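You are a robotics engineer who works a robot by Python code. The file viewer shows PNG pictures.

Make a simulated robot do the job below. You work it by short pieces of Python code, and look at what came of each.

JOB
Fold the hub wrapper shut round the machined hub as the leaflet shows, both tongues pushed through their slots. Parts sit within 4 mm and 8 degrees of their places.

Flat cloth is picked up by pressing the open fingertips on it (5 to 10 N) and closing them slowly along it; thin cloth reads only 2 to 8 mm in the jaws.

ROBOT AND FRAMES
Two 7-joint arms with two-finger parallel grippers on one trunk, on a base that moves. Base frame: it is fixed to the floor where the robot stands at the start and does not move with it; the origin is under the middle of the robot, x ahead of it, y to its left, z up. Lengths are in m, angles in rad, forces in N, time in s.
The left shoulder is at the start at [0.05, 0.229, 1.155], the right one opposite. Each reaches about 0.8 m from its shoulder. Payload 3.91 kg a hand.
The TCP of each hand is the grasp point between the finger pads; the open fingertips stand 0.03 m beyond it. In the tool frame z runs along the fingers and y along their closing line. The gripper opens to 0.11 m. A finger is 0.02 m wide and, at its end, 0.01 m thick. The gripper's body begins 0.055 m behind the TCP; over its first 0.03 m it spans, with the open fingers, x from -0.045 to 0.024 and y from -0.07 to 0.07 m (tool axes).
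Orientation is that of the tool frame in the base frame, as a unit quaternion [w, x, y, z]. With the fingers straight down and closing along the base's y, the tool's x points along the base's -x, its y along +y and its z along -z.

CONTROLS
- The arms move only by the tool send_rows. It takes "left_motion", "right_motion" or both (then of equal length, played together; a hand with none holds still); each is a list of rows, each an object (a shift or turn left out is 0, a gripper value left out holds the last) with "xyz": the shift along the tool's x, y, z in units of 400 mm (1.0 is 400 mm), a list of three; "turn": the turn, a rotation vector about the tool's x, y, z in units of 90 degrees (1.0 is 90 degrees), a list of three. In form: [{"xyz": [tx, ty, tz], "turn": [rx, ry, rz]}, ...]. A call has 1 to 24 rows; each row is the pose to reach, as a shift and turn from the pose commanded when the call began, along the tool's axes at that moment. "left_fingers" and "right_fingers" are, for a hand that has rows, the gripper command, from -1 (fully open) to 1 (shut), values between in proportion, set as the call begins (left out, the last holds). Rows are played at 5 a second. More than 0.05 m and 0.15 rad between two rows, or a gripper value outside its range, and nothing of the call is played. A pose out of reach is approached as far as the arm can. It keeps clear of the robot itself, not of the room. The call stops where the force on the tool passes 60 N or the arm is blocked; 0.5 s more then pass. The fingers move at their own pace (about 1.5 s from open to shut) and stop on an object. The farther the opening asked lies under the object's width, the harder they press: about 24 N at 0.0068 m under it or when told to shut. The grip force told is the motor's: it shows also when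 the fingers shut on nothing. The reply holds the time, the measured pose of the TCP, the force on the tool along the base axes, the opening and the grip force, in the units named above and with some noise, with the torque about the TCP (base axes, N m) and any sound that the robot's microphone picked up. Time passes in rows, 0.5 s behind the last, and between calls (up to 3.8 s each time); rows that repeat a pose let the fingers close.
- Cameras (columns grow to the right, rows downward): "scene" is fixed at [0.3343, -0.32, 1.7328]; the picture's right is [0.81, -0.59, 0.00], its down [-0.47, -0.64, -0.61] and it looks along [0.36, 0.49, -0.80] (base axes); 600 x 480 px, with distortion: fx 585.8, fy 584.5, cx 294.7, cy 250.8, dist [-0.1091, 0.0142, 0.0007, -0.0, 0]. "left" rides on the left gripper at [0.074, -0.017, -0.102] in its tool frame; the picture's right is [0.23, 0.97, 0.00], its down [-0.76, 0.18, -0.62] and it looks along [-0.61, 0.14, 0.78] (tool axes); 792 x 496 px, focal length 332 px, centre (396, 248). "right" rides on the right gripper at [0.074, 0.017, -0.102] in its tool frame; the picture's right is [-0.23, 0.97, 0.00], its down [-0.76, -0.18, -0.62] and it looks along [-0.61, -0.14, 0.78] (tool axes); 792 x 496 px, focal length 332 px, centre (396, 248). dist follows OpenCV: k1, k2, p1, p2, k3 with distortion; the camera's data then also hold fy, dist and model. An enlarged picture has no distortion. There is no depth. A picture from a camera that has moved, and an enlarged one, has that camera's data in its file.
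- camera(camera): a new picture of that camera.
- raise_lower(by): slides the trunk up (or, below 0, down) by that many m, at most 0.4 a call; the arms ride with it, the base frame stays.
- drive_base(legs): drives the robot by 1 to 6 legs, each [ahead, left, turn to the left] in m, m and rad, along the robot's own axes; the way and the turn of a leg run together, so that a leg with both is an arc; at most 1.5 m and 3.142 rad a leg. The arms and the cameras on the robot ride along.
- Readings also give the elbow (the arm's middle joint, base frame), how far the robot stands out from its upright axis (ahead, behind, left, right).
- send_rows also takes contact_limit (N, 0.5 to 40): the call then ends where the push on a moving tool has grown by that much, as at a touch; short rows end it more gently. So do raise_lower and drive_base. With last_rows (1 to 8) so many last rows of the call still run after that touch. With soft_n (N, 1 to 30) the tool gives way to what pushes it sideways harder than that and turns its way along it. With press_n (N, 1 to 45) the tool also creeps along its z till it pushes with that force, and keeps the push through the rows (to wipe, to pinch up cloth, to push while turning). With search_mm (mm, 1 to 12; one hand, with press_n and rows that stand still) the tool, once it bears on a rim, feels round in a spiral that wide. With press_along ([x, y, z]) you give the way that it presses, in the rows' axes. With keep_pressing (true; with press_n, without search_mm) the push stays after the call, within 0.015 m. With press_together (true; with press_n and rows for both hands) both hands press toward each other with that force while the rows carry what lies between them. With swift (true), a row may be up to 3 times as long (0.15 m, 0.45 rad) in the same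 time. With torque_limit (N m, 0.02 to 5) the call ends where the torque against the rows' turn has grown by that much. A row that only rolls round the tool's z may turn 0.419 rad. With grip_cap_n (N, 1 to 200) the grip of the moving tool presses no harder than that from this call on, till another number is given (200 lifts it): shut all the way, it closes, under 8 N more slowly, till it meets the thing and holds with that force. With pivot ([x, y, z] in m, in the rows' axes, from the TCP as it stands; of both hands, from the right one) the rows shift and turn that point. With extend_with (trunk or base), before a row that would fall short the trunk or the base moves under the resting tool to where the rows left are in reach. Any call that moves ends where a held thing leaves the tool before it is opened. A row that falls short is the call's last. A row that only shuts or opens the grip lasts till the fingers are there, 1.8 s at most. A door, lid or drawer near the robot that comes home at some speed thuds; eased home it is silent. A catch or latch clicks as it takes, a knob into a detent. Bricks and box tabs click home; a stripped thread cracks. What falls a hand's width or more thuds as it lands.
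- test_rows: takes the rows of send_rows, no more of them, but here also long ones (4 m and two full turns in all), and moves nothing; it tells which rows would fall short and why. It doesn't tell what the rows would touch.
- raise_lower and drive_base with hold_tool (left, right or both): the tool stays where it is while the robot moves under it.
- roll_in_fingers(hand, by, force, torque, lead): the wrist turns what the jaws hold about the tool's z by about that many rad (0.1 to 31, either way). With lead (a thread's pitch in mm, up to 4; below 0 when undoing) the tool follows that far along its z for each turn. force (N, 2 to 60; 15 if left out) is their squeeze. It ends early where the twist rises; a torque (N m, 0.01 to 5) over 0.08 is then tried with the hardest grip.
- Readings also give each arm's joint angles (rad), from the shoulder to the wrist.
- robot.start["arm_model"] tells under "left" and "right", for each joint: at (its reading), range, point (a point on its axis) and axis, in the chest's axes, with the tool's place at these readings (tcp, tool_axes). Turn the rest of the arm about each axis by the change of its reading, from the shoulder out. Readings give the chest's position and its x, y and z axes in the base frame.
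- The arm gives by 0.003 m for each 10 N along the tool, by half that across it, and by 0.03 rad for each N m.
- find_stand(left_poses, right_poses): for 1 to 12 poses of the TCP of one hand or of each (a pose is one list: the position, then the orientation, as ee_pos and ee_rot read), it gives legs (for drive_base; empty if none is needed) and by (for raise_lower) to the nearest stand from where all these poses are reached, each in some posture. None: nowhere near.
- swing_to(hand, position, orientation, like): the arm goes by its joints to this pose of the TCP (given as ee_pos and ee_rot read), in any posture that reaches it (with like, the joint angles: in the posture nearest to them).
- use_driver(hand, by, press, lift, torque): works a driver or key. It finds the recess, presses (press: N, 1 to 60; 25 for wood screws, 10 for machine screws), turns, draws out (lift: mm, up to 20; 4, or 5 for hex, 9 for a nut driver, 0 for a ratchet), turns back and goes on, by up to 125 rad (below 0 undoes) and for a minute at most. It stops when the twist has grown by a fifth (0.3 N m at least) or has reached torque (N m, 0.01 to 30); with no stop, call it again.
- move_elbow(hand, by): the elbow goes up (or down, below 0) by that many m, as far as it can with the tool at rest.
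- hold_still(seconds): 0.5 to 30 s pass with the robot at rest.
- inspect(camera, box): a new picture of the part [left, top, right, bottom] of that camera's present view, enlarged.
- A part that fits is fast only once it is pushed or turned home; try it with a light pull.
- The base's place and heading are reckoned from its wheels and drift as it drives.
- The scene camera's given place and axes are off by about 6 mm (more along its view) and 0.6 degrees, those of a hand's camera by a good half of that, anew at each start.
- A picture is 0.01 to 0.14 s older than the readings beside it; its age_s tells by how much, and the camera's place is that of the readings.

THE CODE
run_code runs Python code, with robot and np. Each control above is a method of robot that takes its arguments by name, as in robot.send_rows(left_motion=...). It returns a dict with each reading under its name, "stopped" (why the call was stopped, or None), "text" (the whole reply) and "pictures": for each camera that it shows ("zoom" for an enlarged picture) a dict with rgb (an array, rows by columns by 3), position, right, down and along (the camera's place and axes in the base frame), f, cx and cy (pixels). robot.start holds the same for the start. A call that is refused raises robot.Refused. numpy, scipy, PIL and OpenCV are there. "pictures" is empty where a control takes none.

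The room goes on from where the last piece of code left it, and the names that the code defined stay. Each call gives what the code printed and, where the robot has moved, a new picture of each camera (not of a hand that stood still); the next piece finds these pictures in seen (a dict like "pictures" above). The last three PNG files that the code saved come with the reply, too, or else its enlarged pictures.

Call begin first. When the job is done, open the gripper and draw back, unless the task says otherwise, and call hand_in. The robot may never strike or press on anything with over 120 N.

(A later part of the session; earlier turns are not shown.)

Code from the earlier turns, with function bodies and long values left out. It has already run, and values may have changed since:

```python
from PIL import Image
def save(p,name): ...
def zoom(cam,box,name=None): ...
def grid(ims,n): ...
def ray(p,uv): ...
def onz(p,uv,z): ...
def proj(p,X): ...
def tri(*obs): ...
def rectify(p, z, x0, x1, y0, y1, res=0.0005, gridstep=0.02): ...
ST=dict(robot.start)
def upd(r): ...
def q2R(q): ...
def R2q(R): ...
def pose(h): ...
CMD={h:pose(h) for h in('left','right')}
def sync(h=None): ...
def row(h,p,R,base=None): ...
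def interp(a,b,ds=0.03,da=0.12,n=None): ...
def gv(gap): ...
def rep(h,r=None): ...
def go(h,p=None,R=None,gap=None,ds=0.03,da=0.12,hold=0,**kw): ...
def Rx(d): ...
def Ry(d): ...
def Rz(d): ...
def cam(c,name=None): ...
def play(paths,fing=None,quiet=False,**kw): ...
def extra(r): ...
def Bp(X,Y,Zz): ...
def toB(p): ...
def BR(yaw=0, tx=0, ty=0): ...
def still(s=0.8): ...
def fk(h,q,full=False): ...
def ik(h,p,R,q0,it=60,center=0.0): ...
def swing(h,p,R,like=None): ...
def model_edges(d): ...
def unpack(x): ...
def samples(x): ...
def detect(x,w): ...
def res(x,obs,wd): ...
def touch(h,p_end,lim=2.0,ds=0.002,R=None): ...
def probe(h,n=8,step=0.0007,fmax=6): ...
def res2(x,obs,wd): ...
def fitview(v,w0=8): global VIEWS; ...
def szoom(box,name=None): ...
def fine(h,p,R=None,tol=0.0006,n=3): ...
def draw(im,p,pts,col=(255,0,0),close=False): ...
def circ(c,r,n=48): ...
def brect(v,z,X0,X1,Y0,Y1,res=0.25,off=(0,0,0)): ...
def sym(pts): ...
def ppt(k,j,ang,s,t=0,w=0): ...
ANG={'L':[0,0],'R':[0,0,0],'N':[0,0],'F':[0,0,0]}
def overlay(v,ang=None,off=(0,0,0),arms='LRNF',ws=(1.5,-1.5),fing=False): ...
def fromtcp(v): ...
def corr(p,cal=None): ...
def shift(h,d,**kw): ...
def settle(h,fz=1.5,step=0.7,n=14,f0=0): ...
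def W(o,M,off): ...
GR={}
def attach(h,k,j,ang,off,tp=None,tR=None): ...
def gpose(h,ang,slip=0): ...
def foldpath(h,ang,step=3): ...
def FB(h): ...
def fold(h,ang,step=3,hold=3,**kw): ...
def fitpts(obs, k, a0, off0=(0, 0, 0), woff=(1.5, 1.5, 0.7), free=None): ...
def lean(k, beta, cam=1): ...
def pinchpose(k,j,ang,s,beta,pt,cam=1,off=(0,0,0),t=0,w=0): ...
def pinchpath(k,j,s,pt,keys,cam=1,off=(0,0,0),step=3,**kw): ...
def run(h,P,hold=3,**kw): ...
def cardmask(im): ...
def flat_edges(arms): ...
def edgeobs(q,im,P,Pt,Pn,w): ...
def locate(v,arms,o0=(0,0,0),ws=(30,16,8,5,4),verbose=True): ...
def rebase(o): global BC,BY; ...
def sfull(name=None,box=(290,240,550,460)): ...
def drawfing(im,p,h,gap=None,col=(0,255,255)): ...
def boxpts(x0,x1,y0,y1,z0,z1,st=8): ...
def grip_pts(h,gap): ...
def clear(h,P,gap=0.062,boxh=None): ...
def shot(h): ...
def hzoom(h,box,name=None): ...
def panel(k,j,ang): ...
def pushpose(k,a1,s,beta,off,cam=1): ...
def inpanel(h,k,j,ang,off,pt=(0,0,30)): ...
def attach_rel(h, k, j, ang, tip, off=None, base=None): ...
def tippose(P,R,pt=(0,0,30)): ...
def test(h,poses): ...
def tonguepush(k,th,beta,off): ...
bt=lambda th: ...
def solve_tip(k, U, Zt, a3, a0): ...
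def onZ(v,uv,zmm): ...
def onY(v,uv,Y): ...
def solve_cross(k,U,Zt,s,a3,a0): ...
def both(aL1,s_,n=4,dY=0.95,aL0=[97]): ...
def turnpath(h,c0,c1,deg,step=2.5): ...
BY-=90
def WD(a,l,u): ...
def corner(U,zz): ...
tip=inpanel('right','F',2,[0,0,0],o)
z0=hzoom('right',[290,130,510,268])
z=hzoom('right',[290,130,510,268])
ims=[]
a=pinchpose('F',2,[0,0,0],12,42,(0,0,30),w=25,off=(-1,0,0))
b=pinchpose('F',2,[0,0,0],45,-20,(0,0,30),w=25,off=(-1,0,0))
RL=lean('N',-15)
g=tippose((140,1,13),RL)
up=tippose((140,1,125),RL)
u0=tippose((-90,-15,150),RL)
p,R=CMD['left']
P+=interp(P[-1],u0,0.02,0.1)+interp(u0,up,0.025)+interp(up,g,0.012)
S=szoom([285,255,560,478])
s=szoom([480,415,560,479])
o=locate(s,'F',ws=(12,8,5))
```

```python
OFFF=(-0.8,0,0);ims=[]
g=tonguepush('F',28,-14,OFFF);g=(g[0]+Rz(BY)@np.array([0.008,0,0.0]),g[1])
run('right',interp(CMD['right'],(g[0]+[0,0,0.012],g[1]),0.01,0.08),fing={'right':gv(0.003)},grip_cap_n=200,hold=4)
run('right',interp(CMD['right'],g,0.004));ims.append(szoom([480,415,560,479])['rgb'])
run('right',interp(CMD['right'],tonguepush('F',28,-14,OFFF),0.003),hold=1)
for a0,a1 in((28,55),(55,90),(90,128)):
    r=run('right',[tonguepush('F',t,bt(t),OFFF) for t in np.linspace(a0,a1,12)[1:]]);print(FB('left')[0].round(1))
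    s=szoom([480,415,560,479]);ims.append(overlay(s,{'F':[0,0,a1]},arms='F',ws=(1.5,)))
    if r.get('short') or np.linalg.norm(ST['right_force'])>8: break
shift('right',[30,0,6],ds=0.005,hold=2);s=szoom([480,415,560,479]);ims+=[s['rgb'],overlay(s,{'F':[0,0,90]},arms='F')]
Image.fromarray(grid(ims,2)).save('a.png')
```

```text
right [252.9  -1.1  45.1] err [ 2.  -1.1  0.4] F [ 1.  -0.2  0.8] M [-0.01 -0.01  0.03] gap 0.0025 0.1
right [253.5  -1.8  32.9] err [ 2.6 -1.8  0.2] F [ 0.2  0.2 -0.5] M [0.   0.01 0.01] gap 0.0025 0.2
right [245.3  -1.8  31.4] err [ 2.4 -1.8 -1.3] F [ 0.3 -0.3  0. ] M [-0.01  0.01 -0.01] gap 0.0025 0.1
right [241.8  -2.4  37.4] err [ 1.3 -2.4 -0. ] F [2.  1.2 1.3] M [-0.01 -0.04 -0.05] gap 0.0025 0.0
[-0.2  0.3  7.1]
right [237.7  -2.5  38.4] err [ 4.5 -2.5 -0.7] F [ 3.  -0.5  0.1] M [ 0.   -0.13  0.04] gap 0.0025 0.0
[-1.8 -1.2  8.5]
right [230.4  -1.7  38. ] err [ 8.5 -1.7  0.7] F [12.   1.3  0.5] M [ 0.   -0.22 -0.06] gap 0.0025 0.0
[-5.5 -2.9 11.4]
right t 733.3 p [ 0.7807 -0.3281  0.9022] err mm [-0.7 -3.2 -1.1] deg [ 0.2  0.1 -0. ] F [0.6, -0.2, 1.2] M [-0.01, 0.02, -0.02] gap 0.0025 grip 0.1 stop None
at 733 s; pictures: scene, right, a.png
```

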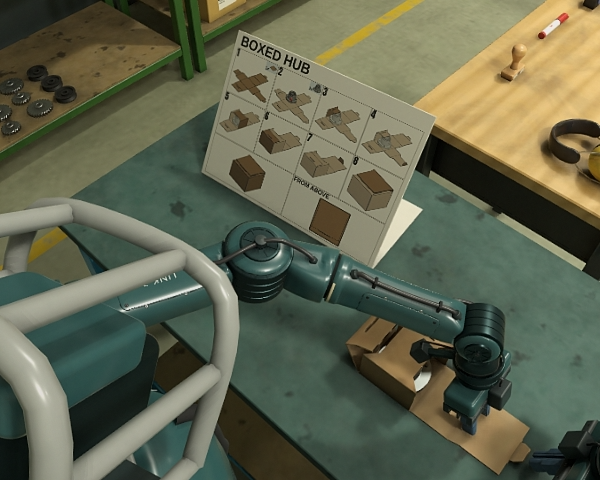

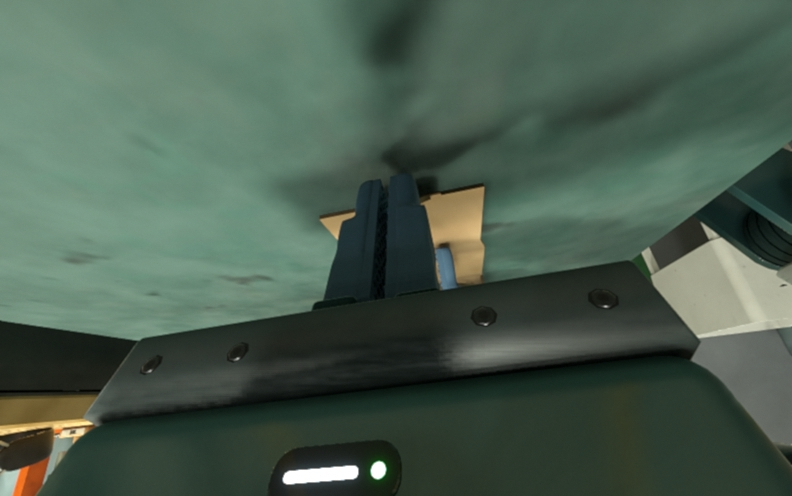

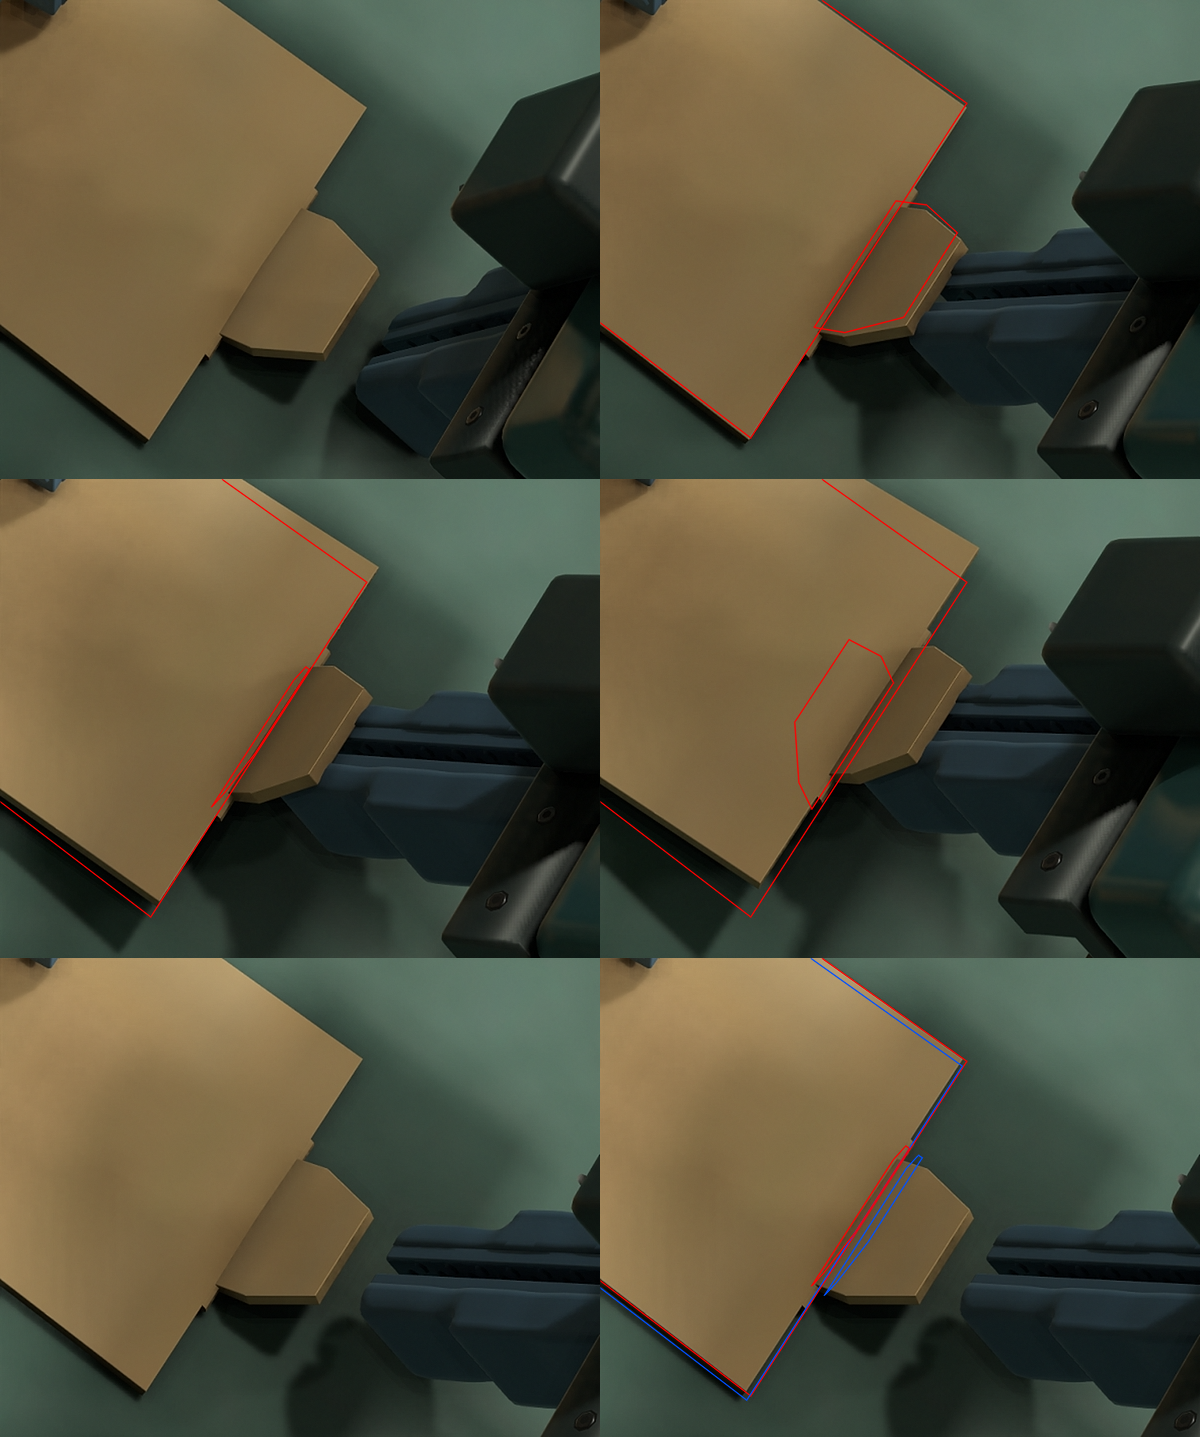

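```python
shift('left',[0,0,12],ds=0.003,quiet=True)
RL=lean('N',-22);g=tippose((168,1,13),RL);P=interp(CMD['left'],g,0.006,0.05);clear('left',P,0.03,67)
if test('left',P):
    r=run('left',P);print(ST['left_joint angles'])
    if not r.get('short'):
        shift('left',[0,0,-3],ds=0.002,quiet=True);settle('left',9,step=1.0)
S=szoom([285,255,560,478]);s=szoom([480,415,560,479]);o=locate(s,'F',(-1,0,0),ws=(12,8,5))
a,o=fitpts([(s,(1,88.1,47.3,1.5),(362,101)),(s,(1,88.1,-47.3,1.5),(146,434))],'F',[0,0,33],(-1,0,0),free=[.1,.1,1])
Image.fromarray(grid([s['rgb'],overlay(s,{'F':[0,0,33]},off=o,arms='F')],2)).save('b.png')
```

```text
clear (table,hub) {'fing': (9, 64), 'body': (83, 50), 'cam': (85, 18), 'wrist': (145, 79)}
test(5 rows): every row is in reach
left [157.1   0.8  40.5] err [ 0.3 -0.2 -0.3] F [ 0.1 -0.3  0. ] M [0.01 0.02 0.03] gap 0.0299 0.1
[1.426, -0.26, -1.693, 0.838, 1.691, -1.07, -0.459]
settle 8 [156.1584   1.2551  35.5   ] [-2.3, 0.1, 9.7]
locate scene [-0.98  0.62 -0.19] res 0.01 n 14 of 80
ang [-0. -0. 33.] off [-1.   0.1 -0.1] res px [ 0.3 -0.6 -0.3  0.5]
at 744 s; pictures: scene, left, b.png
```

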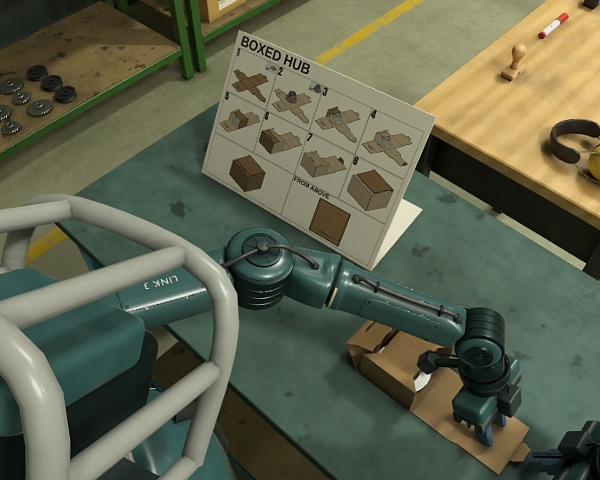

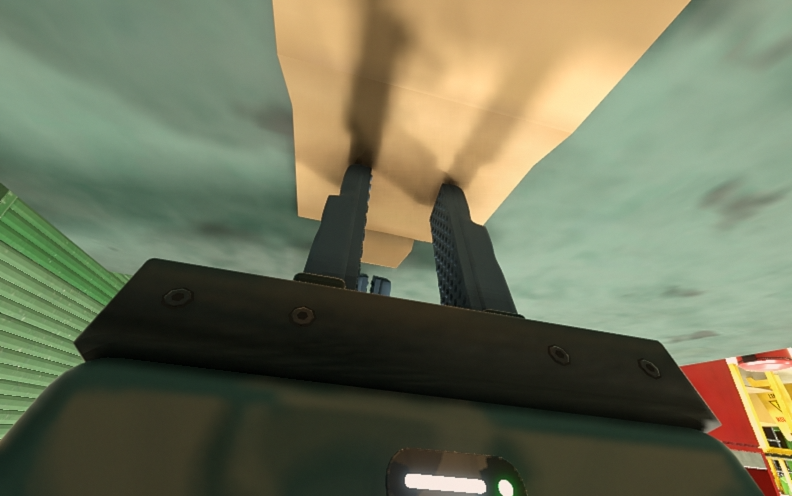

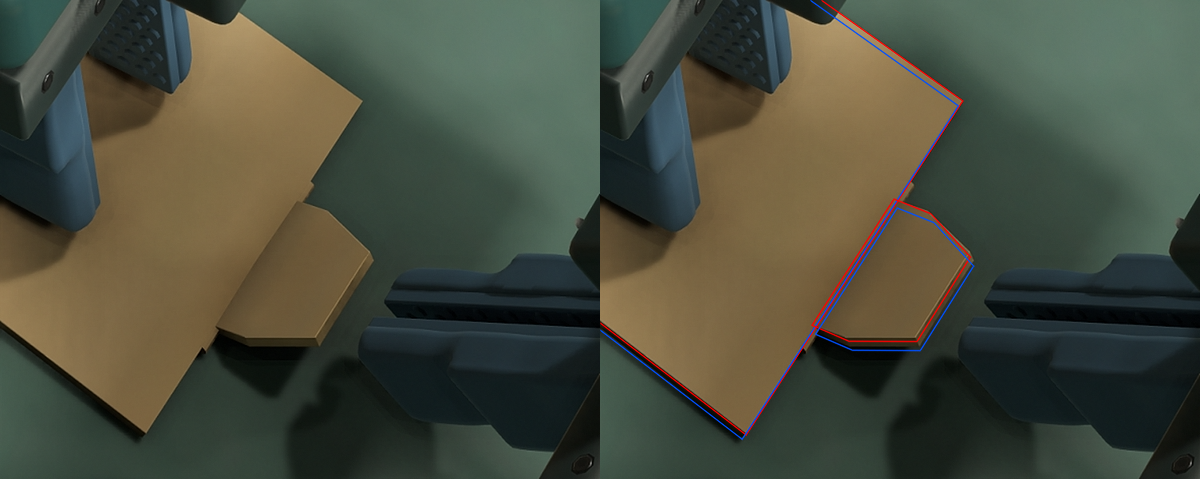

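```python
rebase(o);OFFF=(-1.8,1,0);ims=[]
def tp_(t):
    p,R=tonguepush('F',t,bt(t),OFFF);return p+[0,0,0.0007],R
g=tp_(35);g=(g[0]+Rz(BY)@np.array([0.008,0,0.0]),g[1])
run('right',interp(CMD['right'],g,0.004,0.06));run('right',interp(g,tp_(35),0.003),hold=1)
for a0,a1 in((35,55),(55,72),(72,90),(90,108)):
    r=run('right',[tp_(t) for t in np.linspace(a0,a1,8)[1:]]);print(FB('left')[0].round(1))
    s=szoom([480,415,560,479]);ims.append(overlay(s,{'F':[0,0,a1]},arms='F',ws=(1.5,)))
    if r.get('short') or np.linalg.norm(ST['right_force'])>6: break
Image.fromarray(grid(ims,2)).save('a.png')
```

```text
box at [ 0.7254 -0.0784  0.86  ] -77.22
right [252.9  -0.2  35.4] err [ 3.3 -1.2  0.5] F [-0.3  0.9 -0.4] M [ 0.    0.   -0.02] gap 0.0025 0.1
right [244.2   0.8  35. ] err [ 2.5 -0.2  0.1] F [ 0.8  0.5 -0.1] M [-0.06 -0.04  0.01] gap 0.0027 0.2
right [241.   -1.1  38.1] err [ 1.5 -2.1 -0. ] F [ 1.   0.1 -1. ] M [ 0.02 -0.01 -0.01] gap 0.0027 0.2
[-0.4 -0.8 10.1]
right [239.3  -0.3  37.7] err [ 2.4 -1.3 -1.2] F [ 1.7 -0.3 -0.7] M [-0.01 -0.06  0.  ] gap 0.0027 0.0
[-0.7 -1.4  9.7]
right [236.2   0.8  40.7] err [ 4.  -0.2  0.9] F [ 1.8  0.1 -0.2] M [ 0.02 -0.    0.02] gap 0.0027 0.0
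[ 0.3 -1.7  9.6]
right [230.8  -0.1  38.7] err [ 3.9 -1.1 -0.7] F [ 1.1  0.4 -0.3] M [ 0.03 -0.02 -0.04] gap 0.0027 0.0
[-0.7 -1.6 10.2]
at 754 s; pictures: scene, right, a.png
```

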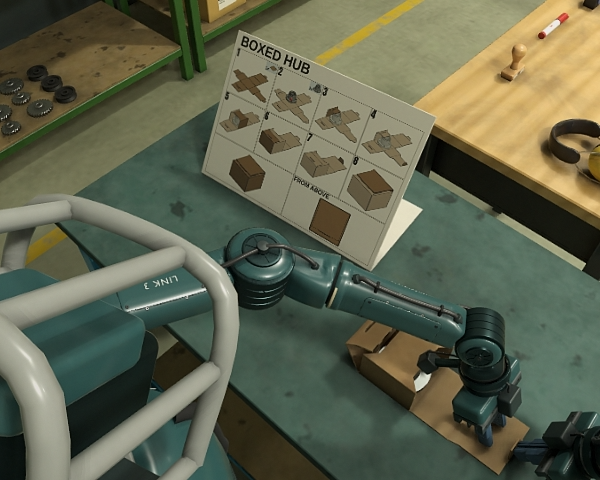

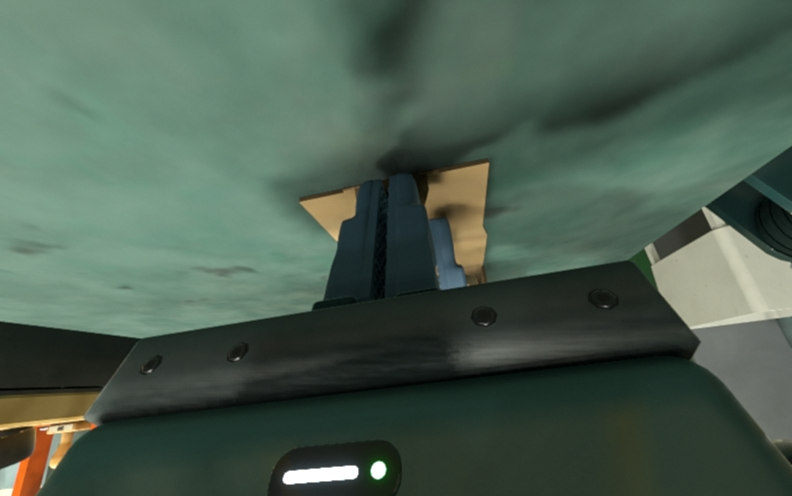

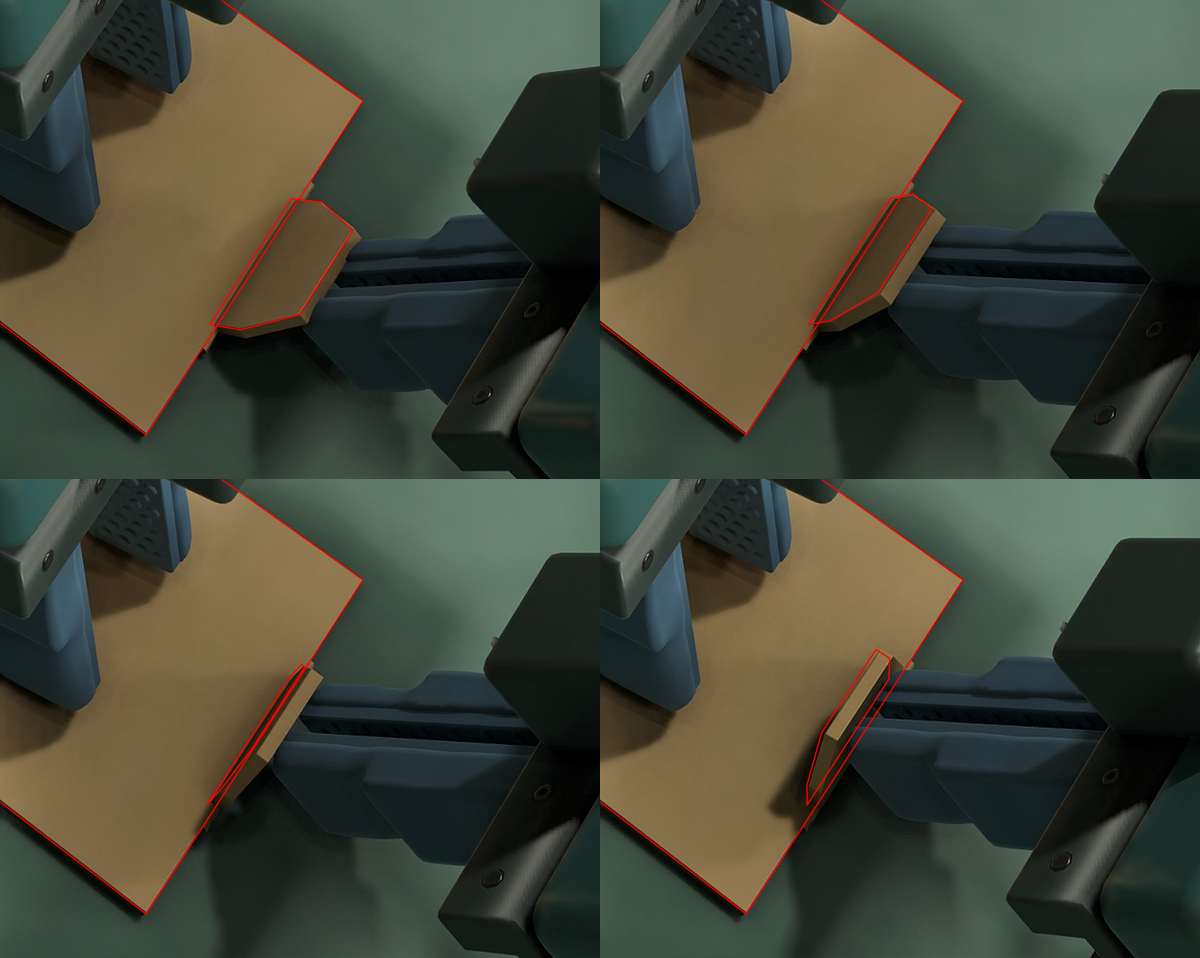

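```python
def tp_(t):
    p,R=tonguepush('F',t,bt(t),OFFF);return p+[0,0,np.interp(t,[108,125],[0.0007,0])],R
run('right',[tp_(t) for t in np.linspace(108,128,8)[1:]],hold=4);s1=szoom([480,415,560,479])
shift('right',[30,0,5],ds=0.005,hold=2);s=szoom([480,415,560,479])
Image.fromarray(grid([overlay(s1,{'F':[0,0,128]},arms='F'),overlay(s,{'F':[0,0,90]},arms='F'),s['rgb']],2)).save('a.png')
```

```text
right [223.7  -0.8  38.3] err [ 2.8 -1.8  1. ] F [2.2 1.6 0.7] M [ 0.06 -0.   -0.04] gap 0.0031 0.5
right t 758.6 p [ 0.7815 -0.3258  0.9007] err mm [-0.3 -3.  -1.6] deg [-0.1  0.   0.1] F [0.0, -0.3, 0.2] M [0.02, -0.04, -0.03] gap 0.0026 grip 0.1 stop None
at 759 s; pictures: scene, right, a.png
```

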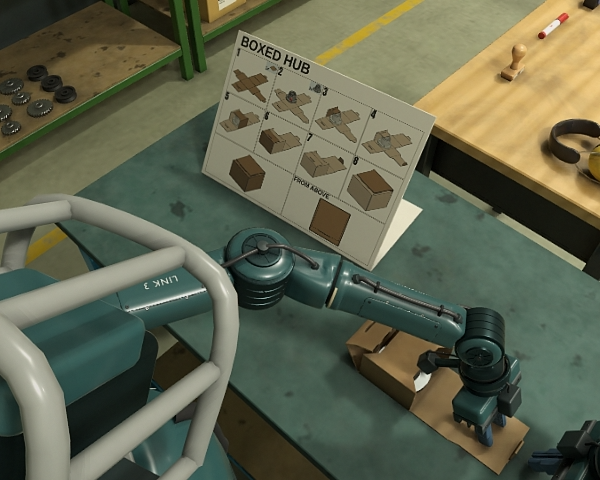

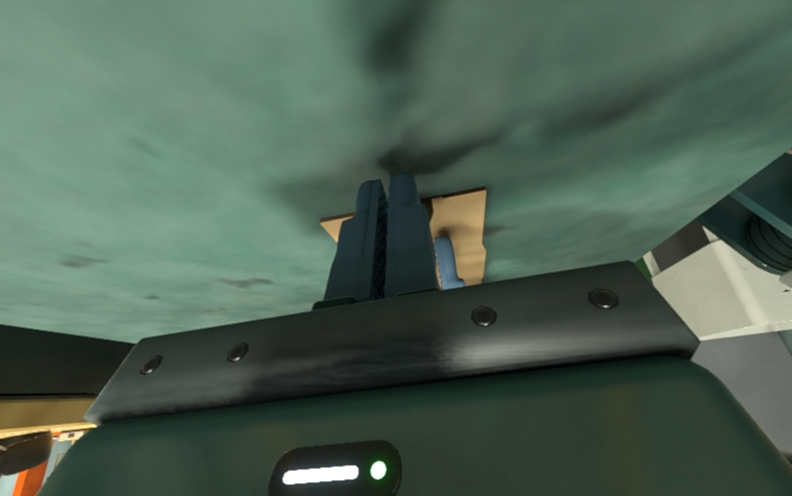

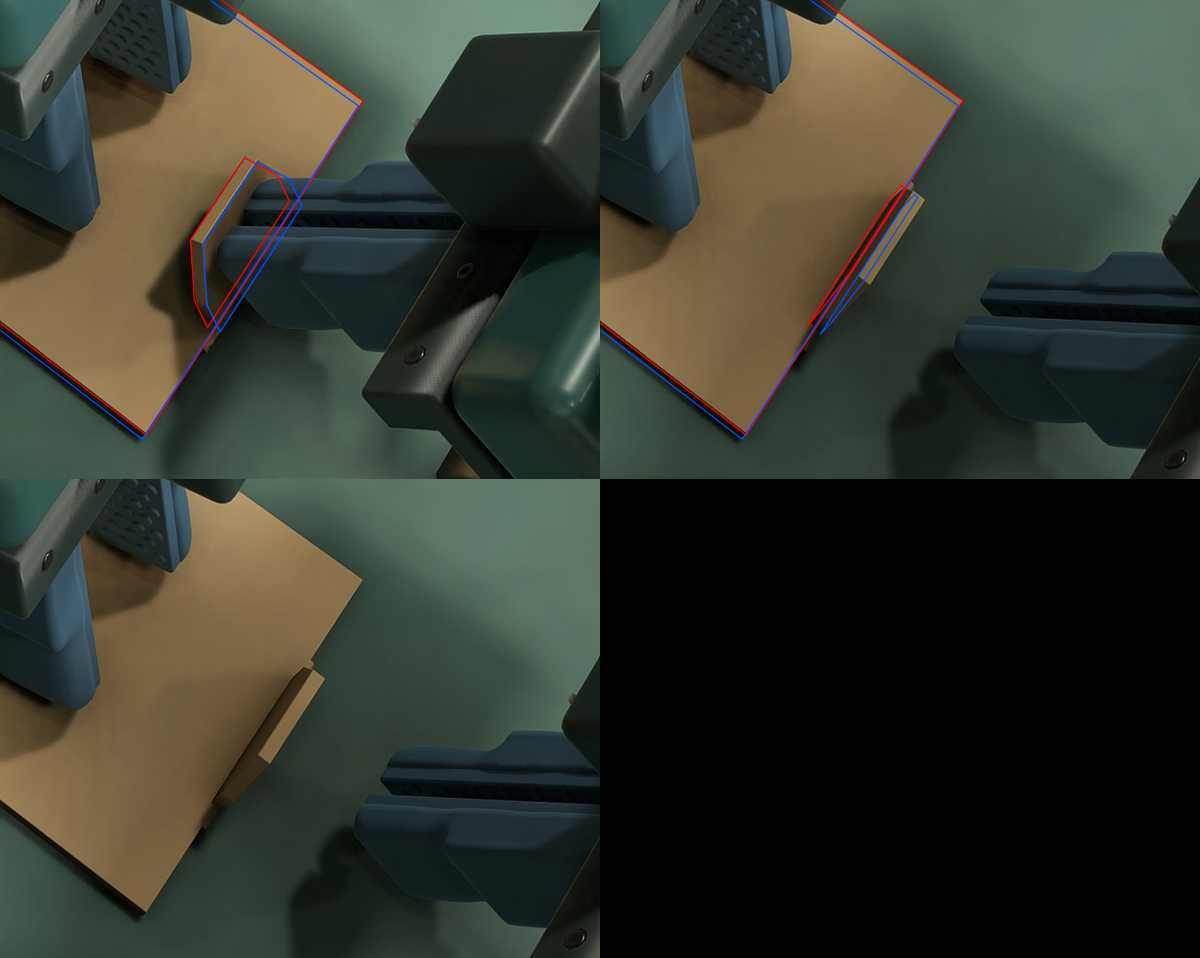

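```python
run('right',interp(CMD['right'],tp_(80),0.005)+[tp_(t) for t in np.linspace(80,140,16)[1:]],hold=4);s1=szoom([480,415,560,479])
shift('right',[35,0,8],ds=0.005,hold=2);s=szoom([480,415,560,479])
Image.fromarray(grid([overlay(s1,{'F':[0,0,138]},arms='F'),overlay(s,{'F':[0,0,93]},arms='F'),s['rgb']],2)).save('a.png')
```

```text
right [220.3  -0.1  37.7] err [ 3.3 -1.1  1.4] F [2.8 0.1 0.9] M [-0.04 -0.01  0.01] gap 0.0027 0.4
right t 765.4 p [ 0.7808 -0.3254  0.904 ] err mm [-1.3 -1.5 -0.3] deg [ 0.2 -0.1 -0.2] F [0.3, -0.3, 0.5] M [-0.01, -0.03, 0.0] gap 0.0027 grip 0.0 stop None
at 765 s; pictures: scene, right, a.png
```

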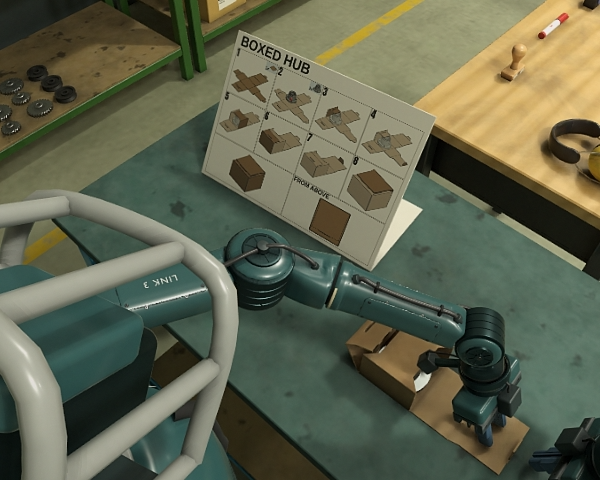

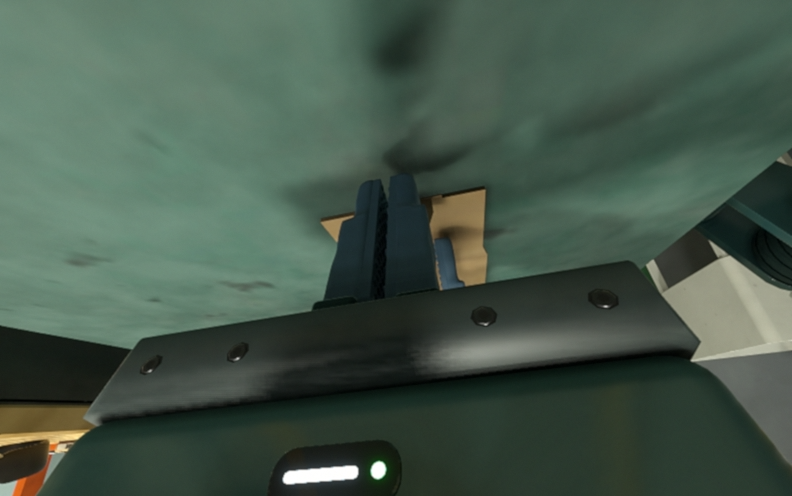

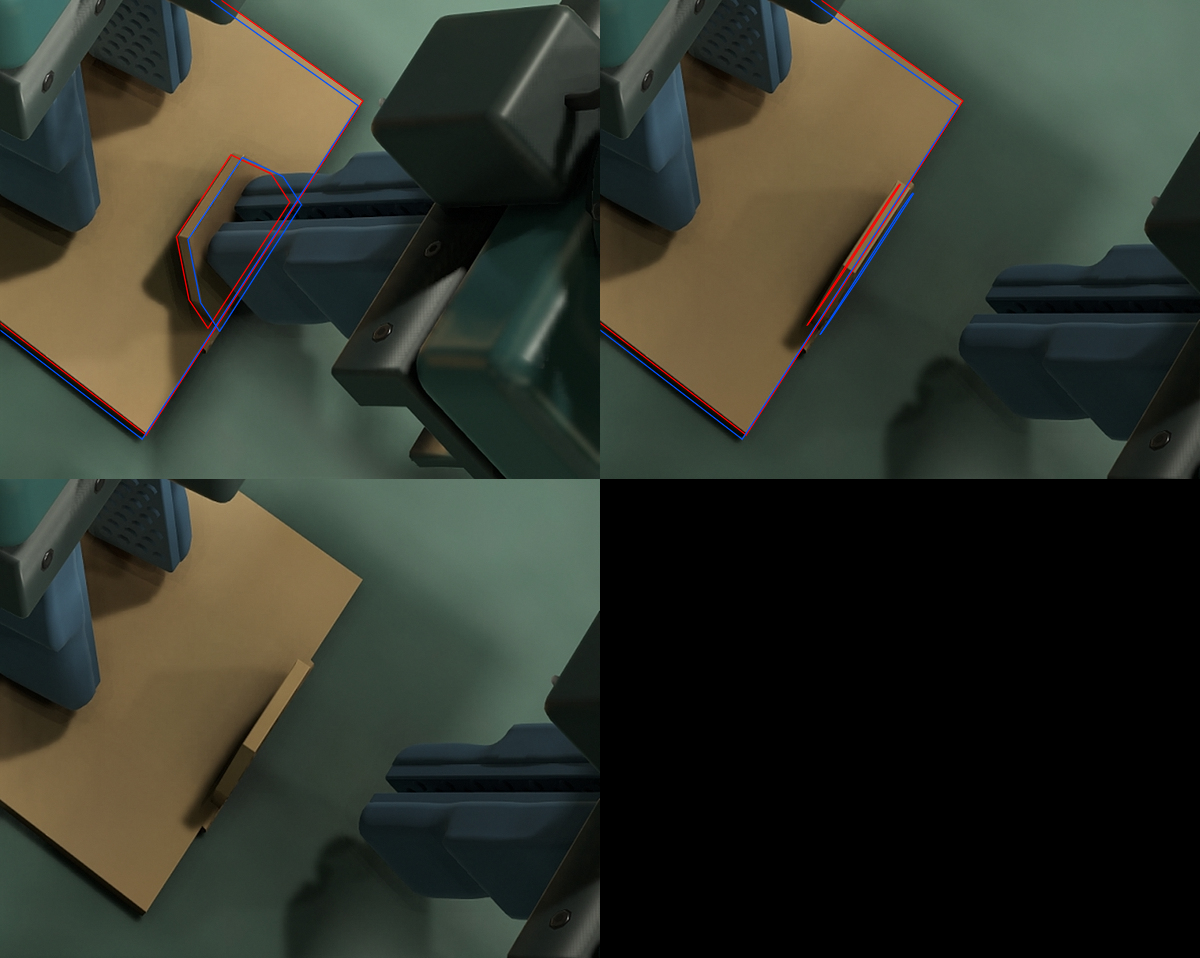

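```python
ANG['F']=[0,1,94]
shift('left',[-2,0,15],ds=0.004,quiet=True)
P=interp(CMD['left'],tippose((150,0,130),RL),0.02);P+=interp(P[-1],tippose((-90,-15,150),RL),0.025);P+=interp(P[-1],tippose((-220,-30,120),lean('N',-30)),0.025)
run('left',P)
shift('right',[0,0,40],ds=0.012,quiet=True,gap=0.11)
go('right',Bp(189,0,75),lean('F',0),ds=0.015,da=0.1,quiet=True)
go('right',Bp(189,1,42),lean('F',0),ds=0.008,hold=3)
z=hzoom('right',[220,60,600,298]);o=locate(z,'F',(1.5,0,0),ws=(12,8,5,4));print(inpanel('right','F',1,[0,0],o));Image.fromarray(overlay(z,off=o,arms='F',fing=True)).save('a.png')
```

```text
left [-237.5  -34.1  147.5] err [-2.5 -4.1  1.5] F [-0.1 -0.3 -0.1] M [-0.01 -0.01  0.01] gap 0.0299 0.1
right t 776.7 p [ 0.7678 -0.2648  0.9018] err mm [-0.4 -2.3 -0.2] deg [ 0.2 -0.1 -0.4] F [0.4, 0.4, -0.1] M [0.03, 0.03, 0.0] gap 0.1098 grip 0.0 stop None
locate right [ 2.36  1.82 -0.37] res 0.35 n 36 of 80
[68.1 -0.4 10.3]
at 777 s; pictures: scene, right, left, a.png
```

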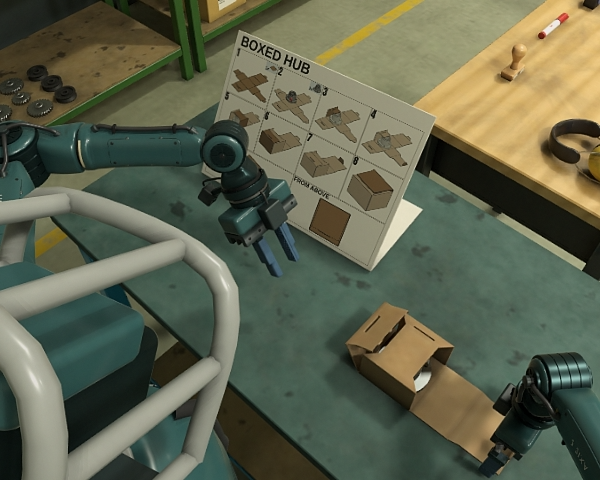

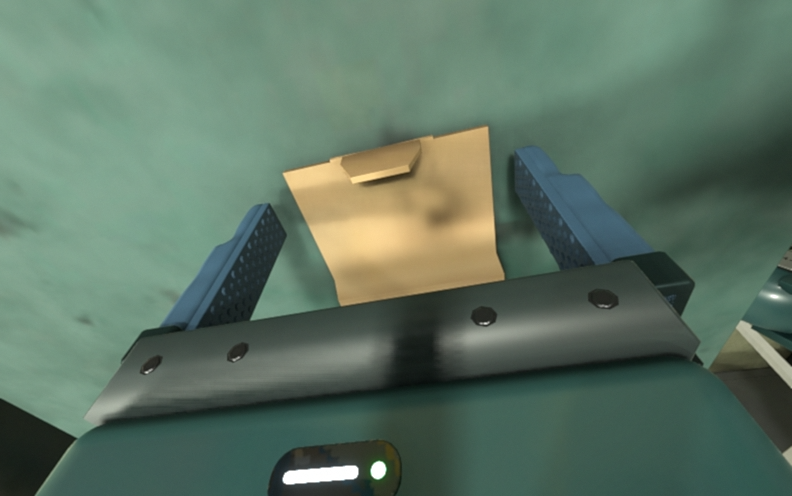

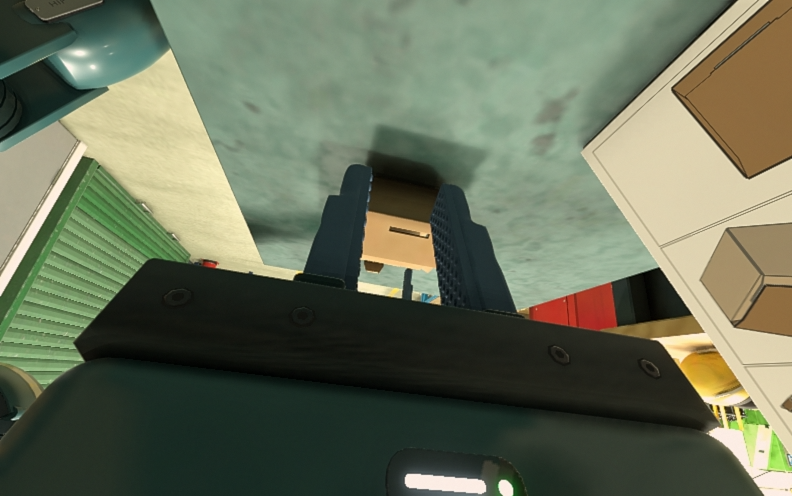

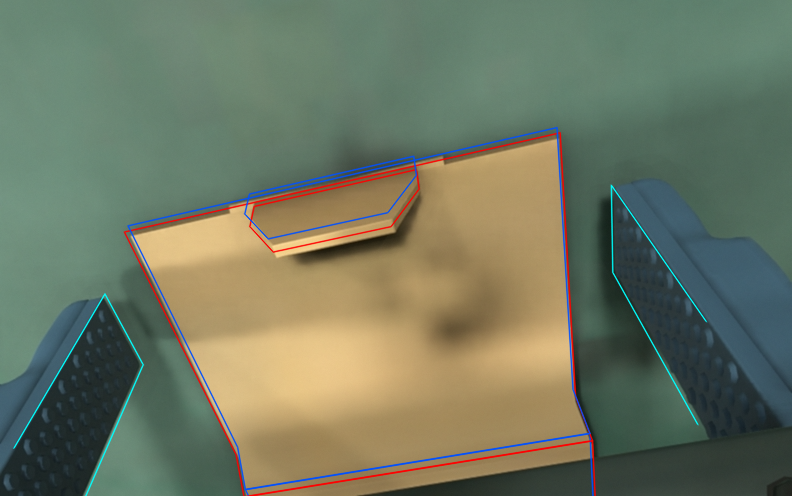

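```python
shift('right',[0,0.4,-9],ds=0.003,hold=2,quiet=True);settle('right',1.0)
go('right',gap=0.0,hold=8,grip_cap_n=18)
tip=inpanel('right','F',1,[0,1],(1.6,1.8,-0.37));print(tip)
if 0.09<ST['right_finger_gap']<0.097:
    attach_rel('right','F',1,[0,1],[tip[0],0,-2.7])
    P=foldpath('right',[3,50]);clear('right',P,0.094,66);ok=test('right',P)
    for a in([1,5],[3,25],[3,40],[3,50]):
        r=fold('right',a,2.5)
        if r.get('short'): break
    z1=hzoom('right',[220,60,600,298])
    go('right',gap=0.11,hold=4)
    aF=[1.2,21,94];CO=(-1.2,1,0)
    mid=pinchpose('F',1,aF,70,0,(0,0,60),off=CO);g=pinchpose('F',1,aF,66,-48,(0,0,21),off=CO)
    P=interp(CMD['right'],mid,0.015,0.1)+interp(mid,g,0.012,0.1);clear('right',P,0.11,66)
    if test('right',P): run('right',P)
z=hzoom('right',[220,60,600,298]);S=szoom([285,255,560,478])
Image.fromarray(grid([overlay(z1,{'F':[3,50,94]},off=(2,0,0),arms='F'),overlay(z,{'F':aF},off=(1,0,0),arms='F',fing=True)],1)).save('a.png');Image.fromarray(overlay(S,{'F':aF},ws=(1.5,),arms='FR')).save('b.png')
```

```text
settle 4 [191.7961   0.5072  29.2   ] [-0.3, 0.3, 1.6]
right t 784.6 p [ 0.7679 -0.265   0.8892] err mm [-0.7 -2.6 -0.3] deg [ 0.  -0.  -0.4] F [0.2, 0.3, 2.4] M [0.01, 0.06, -0.02] gap 0.0939 grip 16.3 stop None
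[69.1 -0.4 -3.5]
TCP in panel [69.6236 -0.     27.2954]
off [-0.8  1.4 -0.5]
clear (table,hub) {'fing': (3, 53), 'body': (76, 18), 'cam': (124, 115), 'wrist': (121, 55)}
test(18 rows): every row is in reach
right [1, 5] err [ 3.4 -0.7  0.6] F [ 1.8 -0.9  0.7] M [0.01 0.03 0.07] gap 0.0939 16.6
right [3, 25] err [ 2.5 -0.6  0.5] F [1.1 0.4 2.5] M [-0.01  0.12 -0.25] gap 0.0939 16.6
right [3, 40] err [2.9 0.2 1.4] F [2.7 0.2 0.4] M [ 0.03 -0.04  0.01] gap 0.0939 16.1
right [3, 50] err [ 3.7 -0.8 -0.3] F [ 3.4 -0.3  1.4] M [ 0.07 -0.1   0.  ] gap 0.0939 16.5
right t 793.1 p [ 0.7572 -0.2158  0.9395] err mm [-0.5 -1.3  2.3] deg [ 0.   0.2 -0.6] F [-0.7, -0.5, -0.7] M [0.03, 0.02, 0.0] gap 0.1102 grip 0.0 stop None
clear (table,hub) {'fing': (14, 62), 'body': (61, 27), 'cam': (27, 125), 'wrist': (95, 68)}
test(19 rows): every row is in reach
right [199.9   0.7  40.9] err [ 3.7 -0.3 -1.1] F [ 0.3 -0.4 -0.8] M [ 0.03 -0.01  0.  ] gap 0.1102 0.0
at 798 s; pictures: scene, right, a.png, b.png
```

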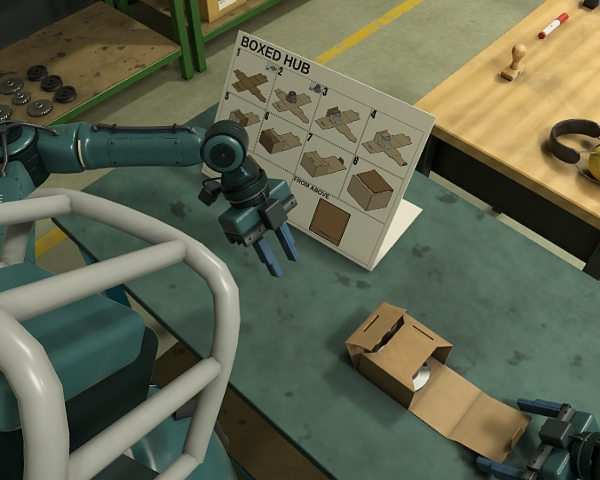

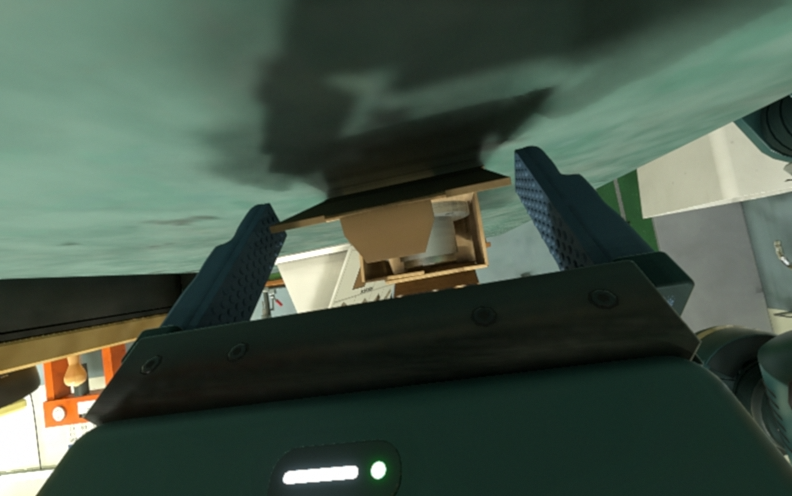

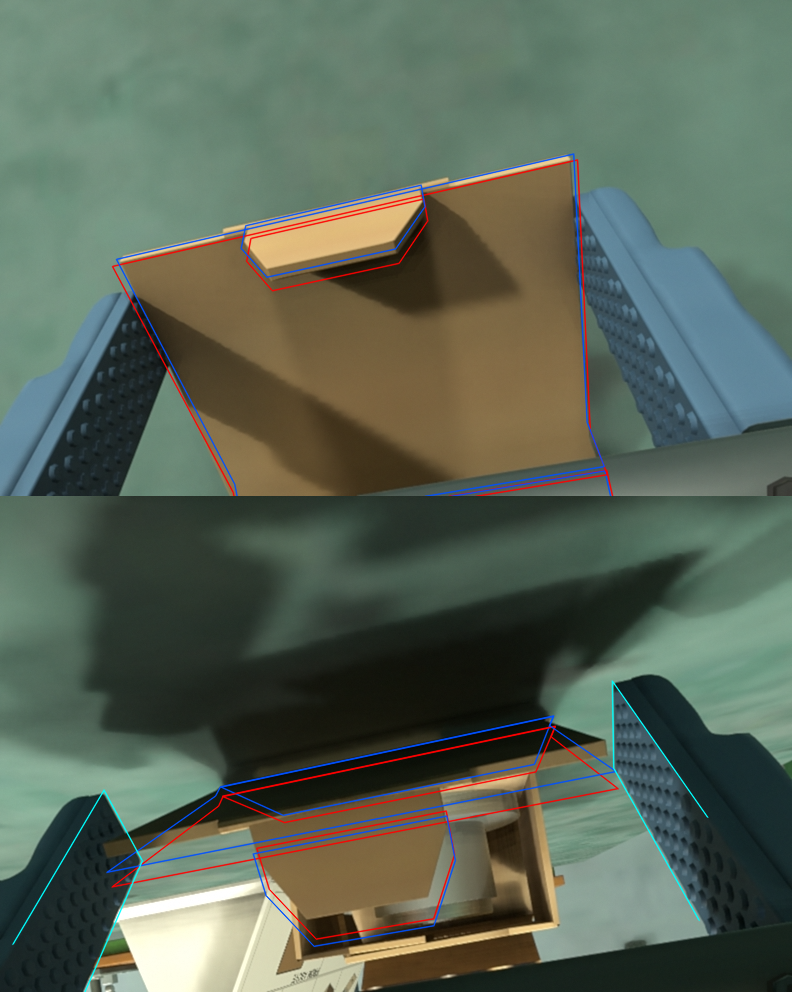

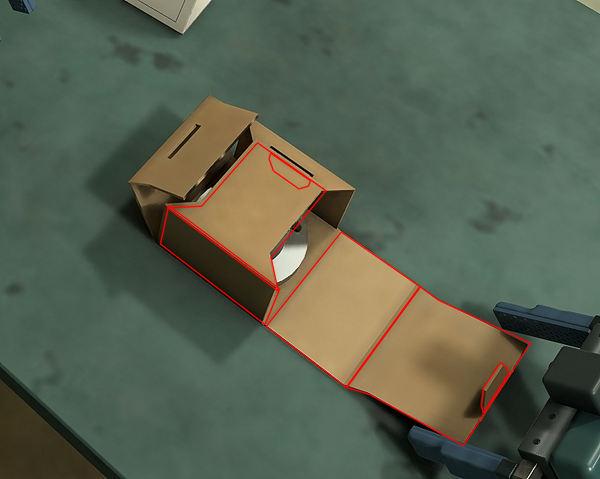

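```python
import dis
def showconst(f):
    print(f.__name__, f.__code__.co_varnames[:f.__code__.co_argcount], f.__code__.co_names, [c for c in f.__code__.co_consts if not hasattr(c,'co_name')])
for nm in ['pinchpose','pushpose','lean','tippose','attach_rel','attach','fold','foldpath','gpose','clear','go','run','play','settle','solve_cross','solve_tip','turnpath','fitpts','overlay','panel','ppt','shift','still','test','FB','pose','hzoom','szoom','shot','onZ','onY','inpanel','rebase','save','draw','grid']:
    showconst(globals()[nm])
print(GR)
print(pose('right'))
```

```text
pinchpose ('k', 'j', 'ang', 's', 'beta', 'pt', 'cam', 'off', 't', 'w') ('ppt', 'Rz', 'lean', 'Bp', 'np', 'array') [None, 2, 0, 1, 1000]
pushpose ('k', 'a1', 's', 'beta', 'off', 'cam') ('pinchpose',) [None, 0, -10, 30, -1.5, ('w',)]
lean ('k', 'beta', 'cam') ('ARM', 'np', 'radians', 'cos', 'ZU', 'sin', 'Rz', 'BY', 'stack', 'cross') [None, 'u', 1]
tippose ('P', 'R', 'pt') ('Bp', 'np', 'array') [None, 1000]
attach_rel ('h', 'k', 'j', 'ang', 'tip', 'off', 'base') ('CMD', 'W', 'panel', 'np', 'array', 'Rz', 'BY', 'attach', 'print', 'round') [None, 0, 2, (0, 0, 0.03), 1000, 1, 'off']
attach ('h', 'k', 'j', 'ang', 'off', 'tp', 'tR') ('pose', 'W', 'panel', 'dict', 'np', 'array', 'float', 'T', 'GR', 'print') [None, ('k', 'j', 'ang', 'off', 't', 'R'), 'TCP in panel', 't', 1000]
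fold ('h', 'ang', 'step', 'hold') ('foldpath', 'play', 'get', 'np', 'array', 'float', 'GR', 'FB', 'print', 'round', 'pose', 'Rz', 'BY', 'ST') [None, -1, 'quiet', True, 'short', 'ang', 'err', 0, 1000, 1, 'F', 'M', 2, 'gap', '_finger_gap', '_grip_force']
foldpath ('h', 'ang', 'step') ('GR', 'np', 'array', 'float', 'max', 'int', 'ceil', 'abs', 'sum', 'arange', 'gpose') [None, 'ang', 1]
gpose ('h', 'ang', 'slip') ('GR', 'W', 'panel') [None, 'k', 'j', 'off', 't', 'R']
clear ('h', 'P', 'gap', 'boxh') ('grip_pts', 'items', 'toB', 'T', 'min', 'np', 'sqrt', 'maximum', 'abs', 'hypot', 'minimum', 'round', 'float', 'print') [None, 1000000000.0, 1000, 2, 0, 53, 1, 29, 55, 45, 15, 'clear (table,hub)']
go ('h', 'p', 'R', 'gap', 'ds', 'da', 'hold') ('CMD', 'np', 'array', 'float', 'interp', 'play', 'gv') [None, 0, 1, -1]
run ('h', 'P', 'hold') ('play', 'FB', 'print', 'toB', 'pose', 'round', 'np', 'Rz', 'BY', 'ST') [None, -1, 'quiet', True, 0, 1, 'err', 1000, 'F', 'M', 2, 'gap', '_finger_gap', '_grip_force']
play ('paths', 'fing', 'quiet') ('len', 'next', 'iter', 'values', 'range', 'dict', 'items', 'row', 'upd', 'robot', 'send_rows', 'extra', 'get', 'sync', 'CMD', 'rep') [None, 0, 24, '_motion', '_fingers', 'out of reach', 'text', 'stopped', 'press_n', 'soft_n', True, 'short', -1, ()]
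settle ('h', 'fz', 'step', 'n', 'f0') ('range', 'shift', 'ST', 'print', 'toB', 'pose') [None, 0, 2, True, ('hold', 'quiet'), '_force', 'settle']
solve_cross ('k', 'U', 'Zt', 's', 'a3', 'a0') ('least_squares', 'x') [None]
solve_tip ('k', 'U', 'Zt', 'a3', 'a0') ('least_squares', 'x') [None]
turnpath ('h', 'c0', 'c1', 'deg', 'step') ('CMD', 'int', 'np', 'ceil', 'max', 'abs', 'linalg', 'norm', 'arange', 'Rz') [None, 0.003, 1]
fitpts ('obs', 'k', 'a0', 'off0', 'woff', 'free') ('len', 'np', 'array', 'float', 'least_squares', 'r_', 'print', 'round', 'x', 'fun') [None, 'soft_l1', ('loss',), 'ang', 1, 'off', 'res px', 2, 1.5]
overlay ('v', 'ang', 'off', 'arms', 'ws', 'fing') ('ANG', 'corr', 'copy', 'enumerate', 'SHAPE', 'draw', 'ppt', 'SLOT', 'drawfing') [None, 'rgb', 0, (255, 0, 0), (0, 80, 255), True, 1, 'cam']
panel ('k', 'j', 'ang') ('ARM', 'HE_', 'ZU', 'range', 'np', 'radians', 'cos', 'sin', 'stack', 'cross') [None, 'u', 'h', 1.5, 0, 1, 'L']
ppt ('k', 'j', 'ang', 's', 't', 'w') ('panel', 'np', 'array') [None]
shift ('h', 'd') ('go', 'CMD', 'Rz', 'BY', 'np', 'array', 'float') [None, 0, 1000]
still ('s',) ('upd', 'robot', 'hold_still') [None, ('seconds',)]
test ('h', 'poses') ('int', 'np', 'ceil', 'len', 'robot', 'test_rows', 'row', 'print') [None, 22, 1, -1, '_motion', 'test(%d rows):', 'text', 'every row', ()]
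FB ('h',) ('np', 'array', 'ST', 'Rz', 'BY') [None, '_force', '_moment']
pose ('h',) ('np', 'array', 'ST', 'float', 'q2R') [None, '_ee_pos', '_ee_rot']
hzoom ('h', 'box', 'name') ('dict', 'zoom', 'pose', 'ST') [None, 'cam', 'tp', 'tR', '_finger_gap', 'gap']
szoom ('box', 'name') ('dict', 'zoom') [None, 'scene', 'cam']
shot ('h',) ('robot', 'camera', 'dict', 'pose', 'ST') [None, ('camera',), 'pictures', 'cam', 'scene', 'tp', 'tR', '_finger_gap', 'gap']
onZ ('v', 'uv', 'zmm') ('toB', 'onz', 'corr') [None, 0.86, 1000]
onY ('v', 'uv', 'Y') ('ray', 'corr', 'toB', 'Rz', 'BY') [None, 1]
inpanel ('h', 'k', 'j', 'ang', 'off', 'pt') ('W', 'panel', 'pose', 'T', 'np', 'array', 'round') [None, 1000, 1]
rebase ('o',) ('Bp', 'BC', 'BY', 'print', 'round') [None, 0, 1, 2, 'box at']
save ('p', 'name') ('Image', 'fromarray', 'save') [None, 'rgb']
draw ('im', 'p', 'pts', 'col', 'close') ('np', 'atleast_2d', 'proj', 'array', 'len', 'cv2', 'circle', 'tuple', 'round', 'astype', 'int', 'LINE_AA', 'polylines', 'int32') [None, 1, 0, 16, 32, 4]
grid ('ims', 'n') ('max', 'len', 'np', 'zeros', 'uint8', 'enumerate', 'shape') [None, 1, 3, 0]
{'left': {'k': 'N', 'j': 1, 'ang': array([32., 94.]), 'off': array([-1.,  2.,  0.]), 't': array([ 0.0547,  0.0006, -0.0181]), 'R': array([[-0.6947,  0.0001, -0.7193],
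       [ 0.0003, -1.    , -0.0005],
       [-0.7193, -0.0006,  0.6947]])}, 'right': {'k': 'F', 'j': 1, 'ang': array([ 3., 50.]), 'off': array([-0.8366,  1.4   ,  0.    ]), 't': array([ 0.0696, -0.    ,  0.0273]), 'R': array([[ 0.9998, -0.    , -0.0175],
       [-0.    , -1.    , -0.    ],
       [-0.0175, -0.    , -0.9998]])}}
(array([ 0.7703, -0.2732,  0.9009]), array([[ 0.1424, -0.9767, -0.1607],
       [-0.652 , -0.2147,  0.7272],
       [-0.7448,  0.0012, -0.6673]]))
at 798 s; pictures: none, as the robot has not moved
```

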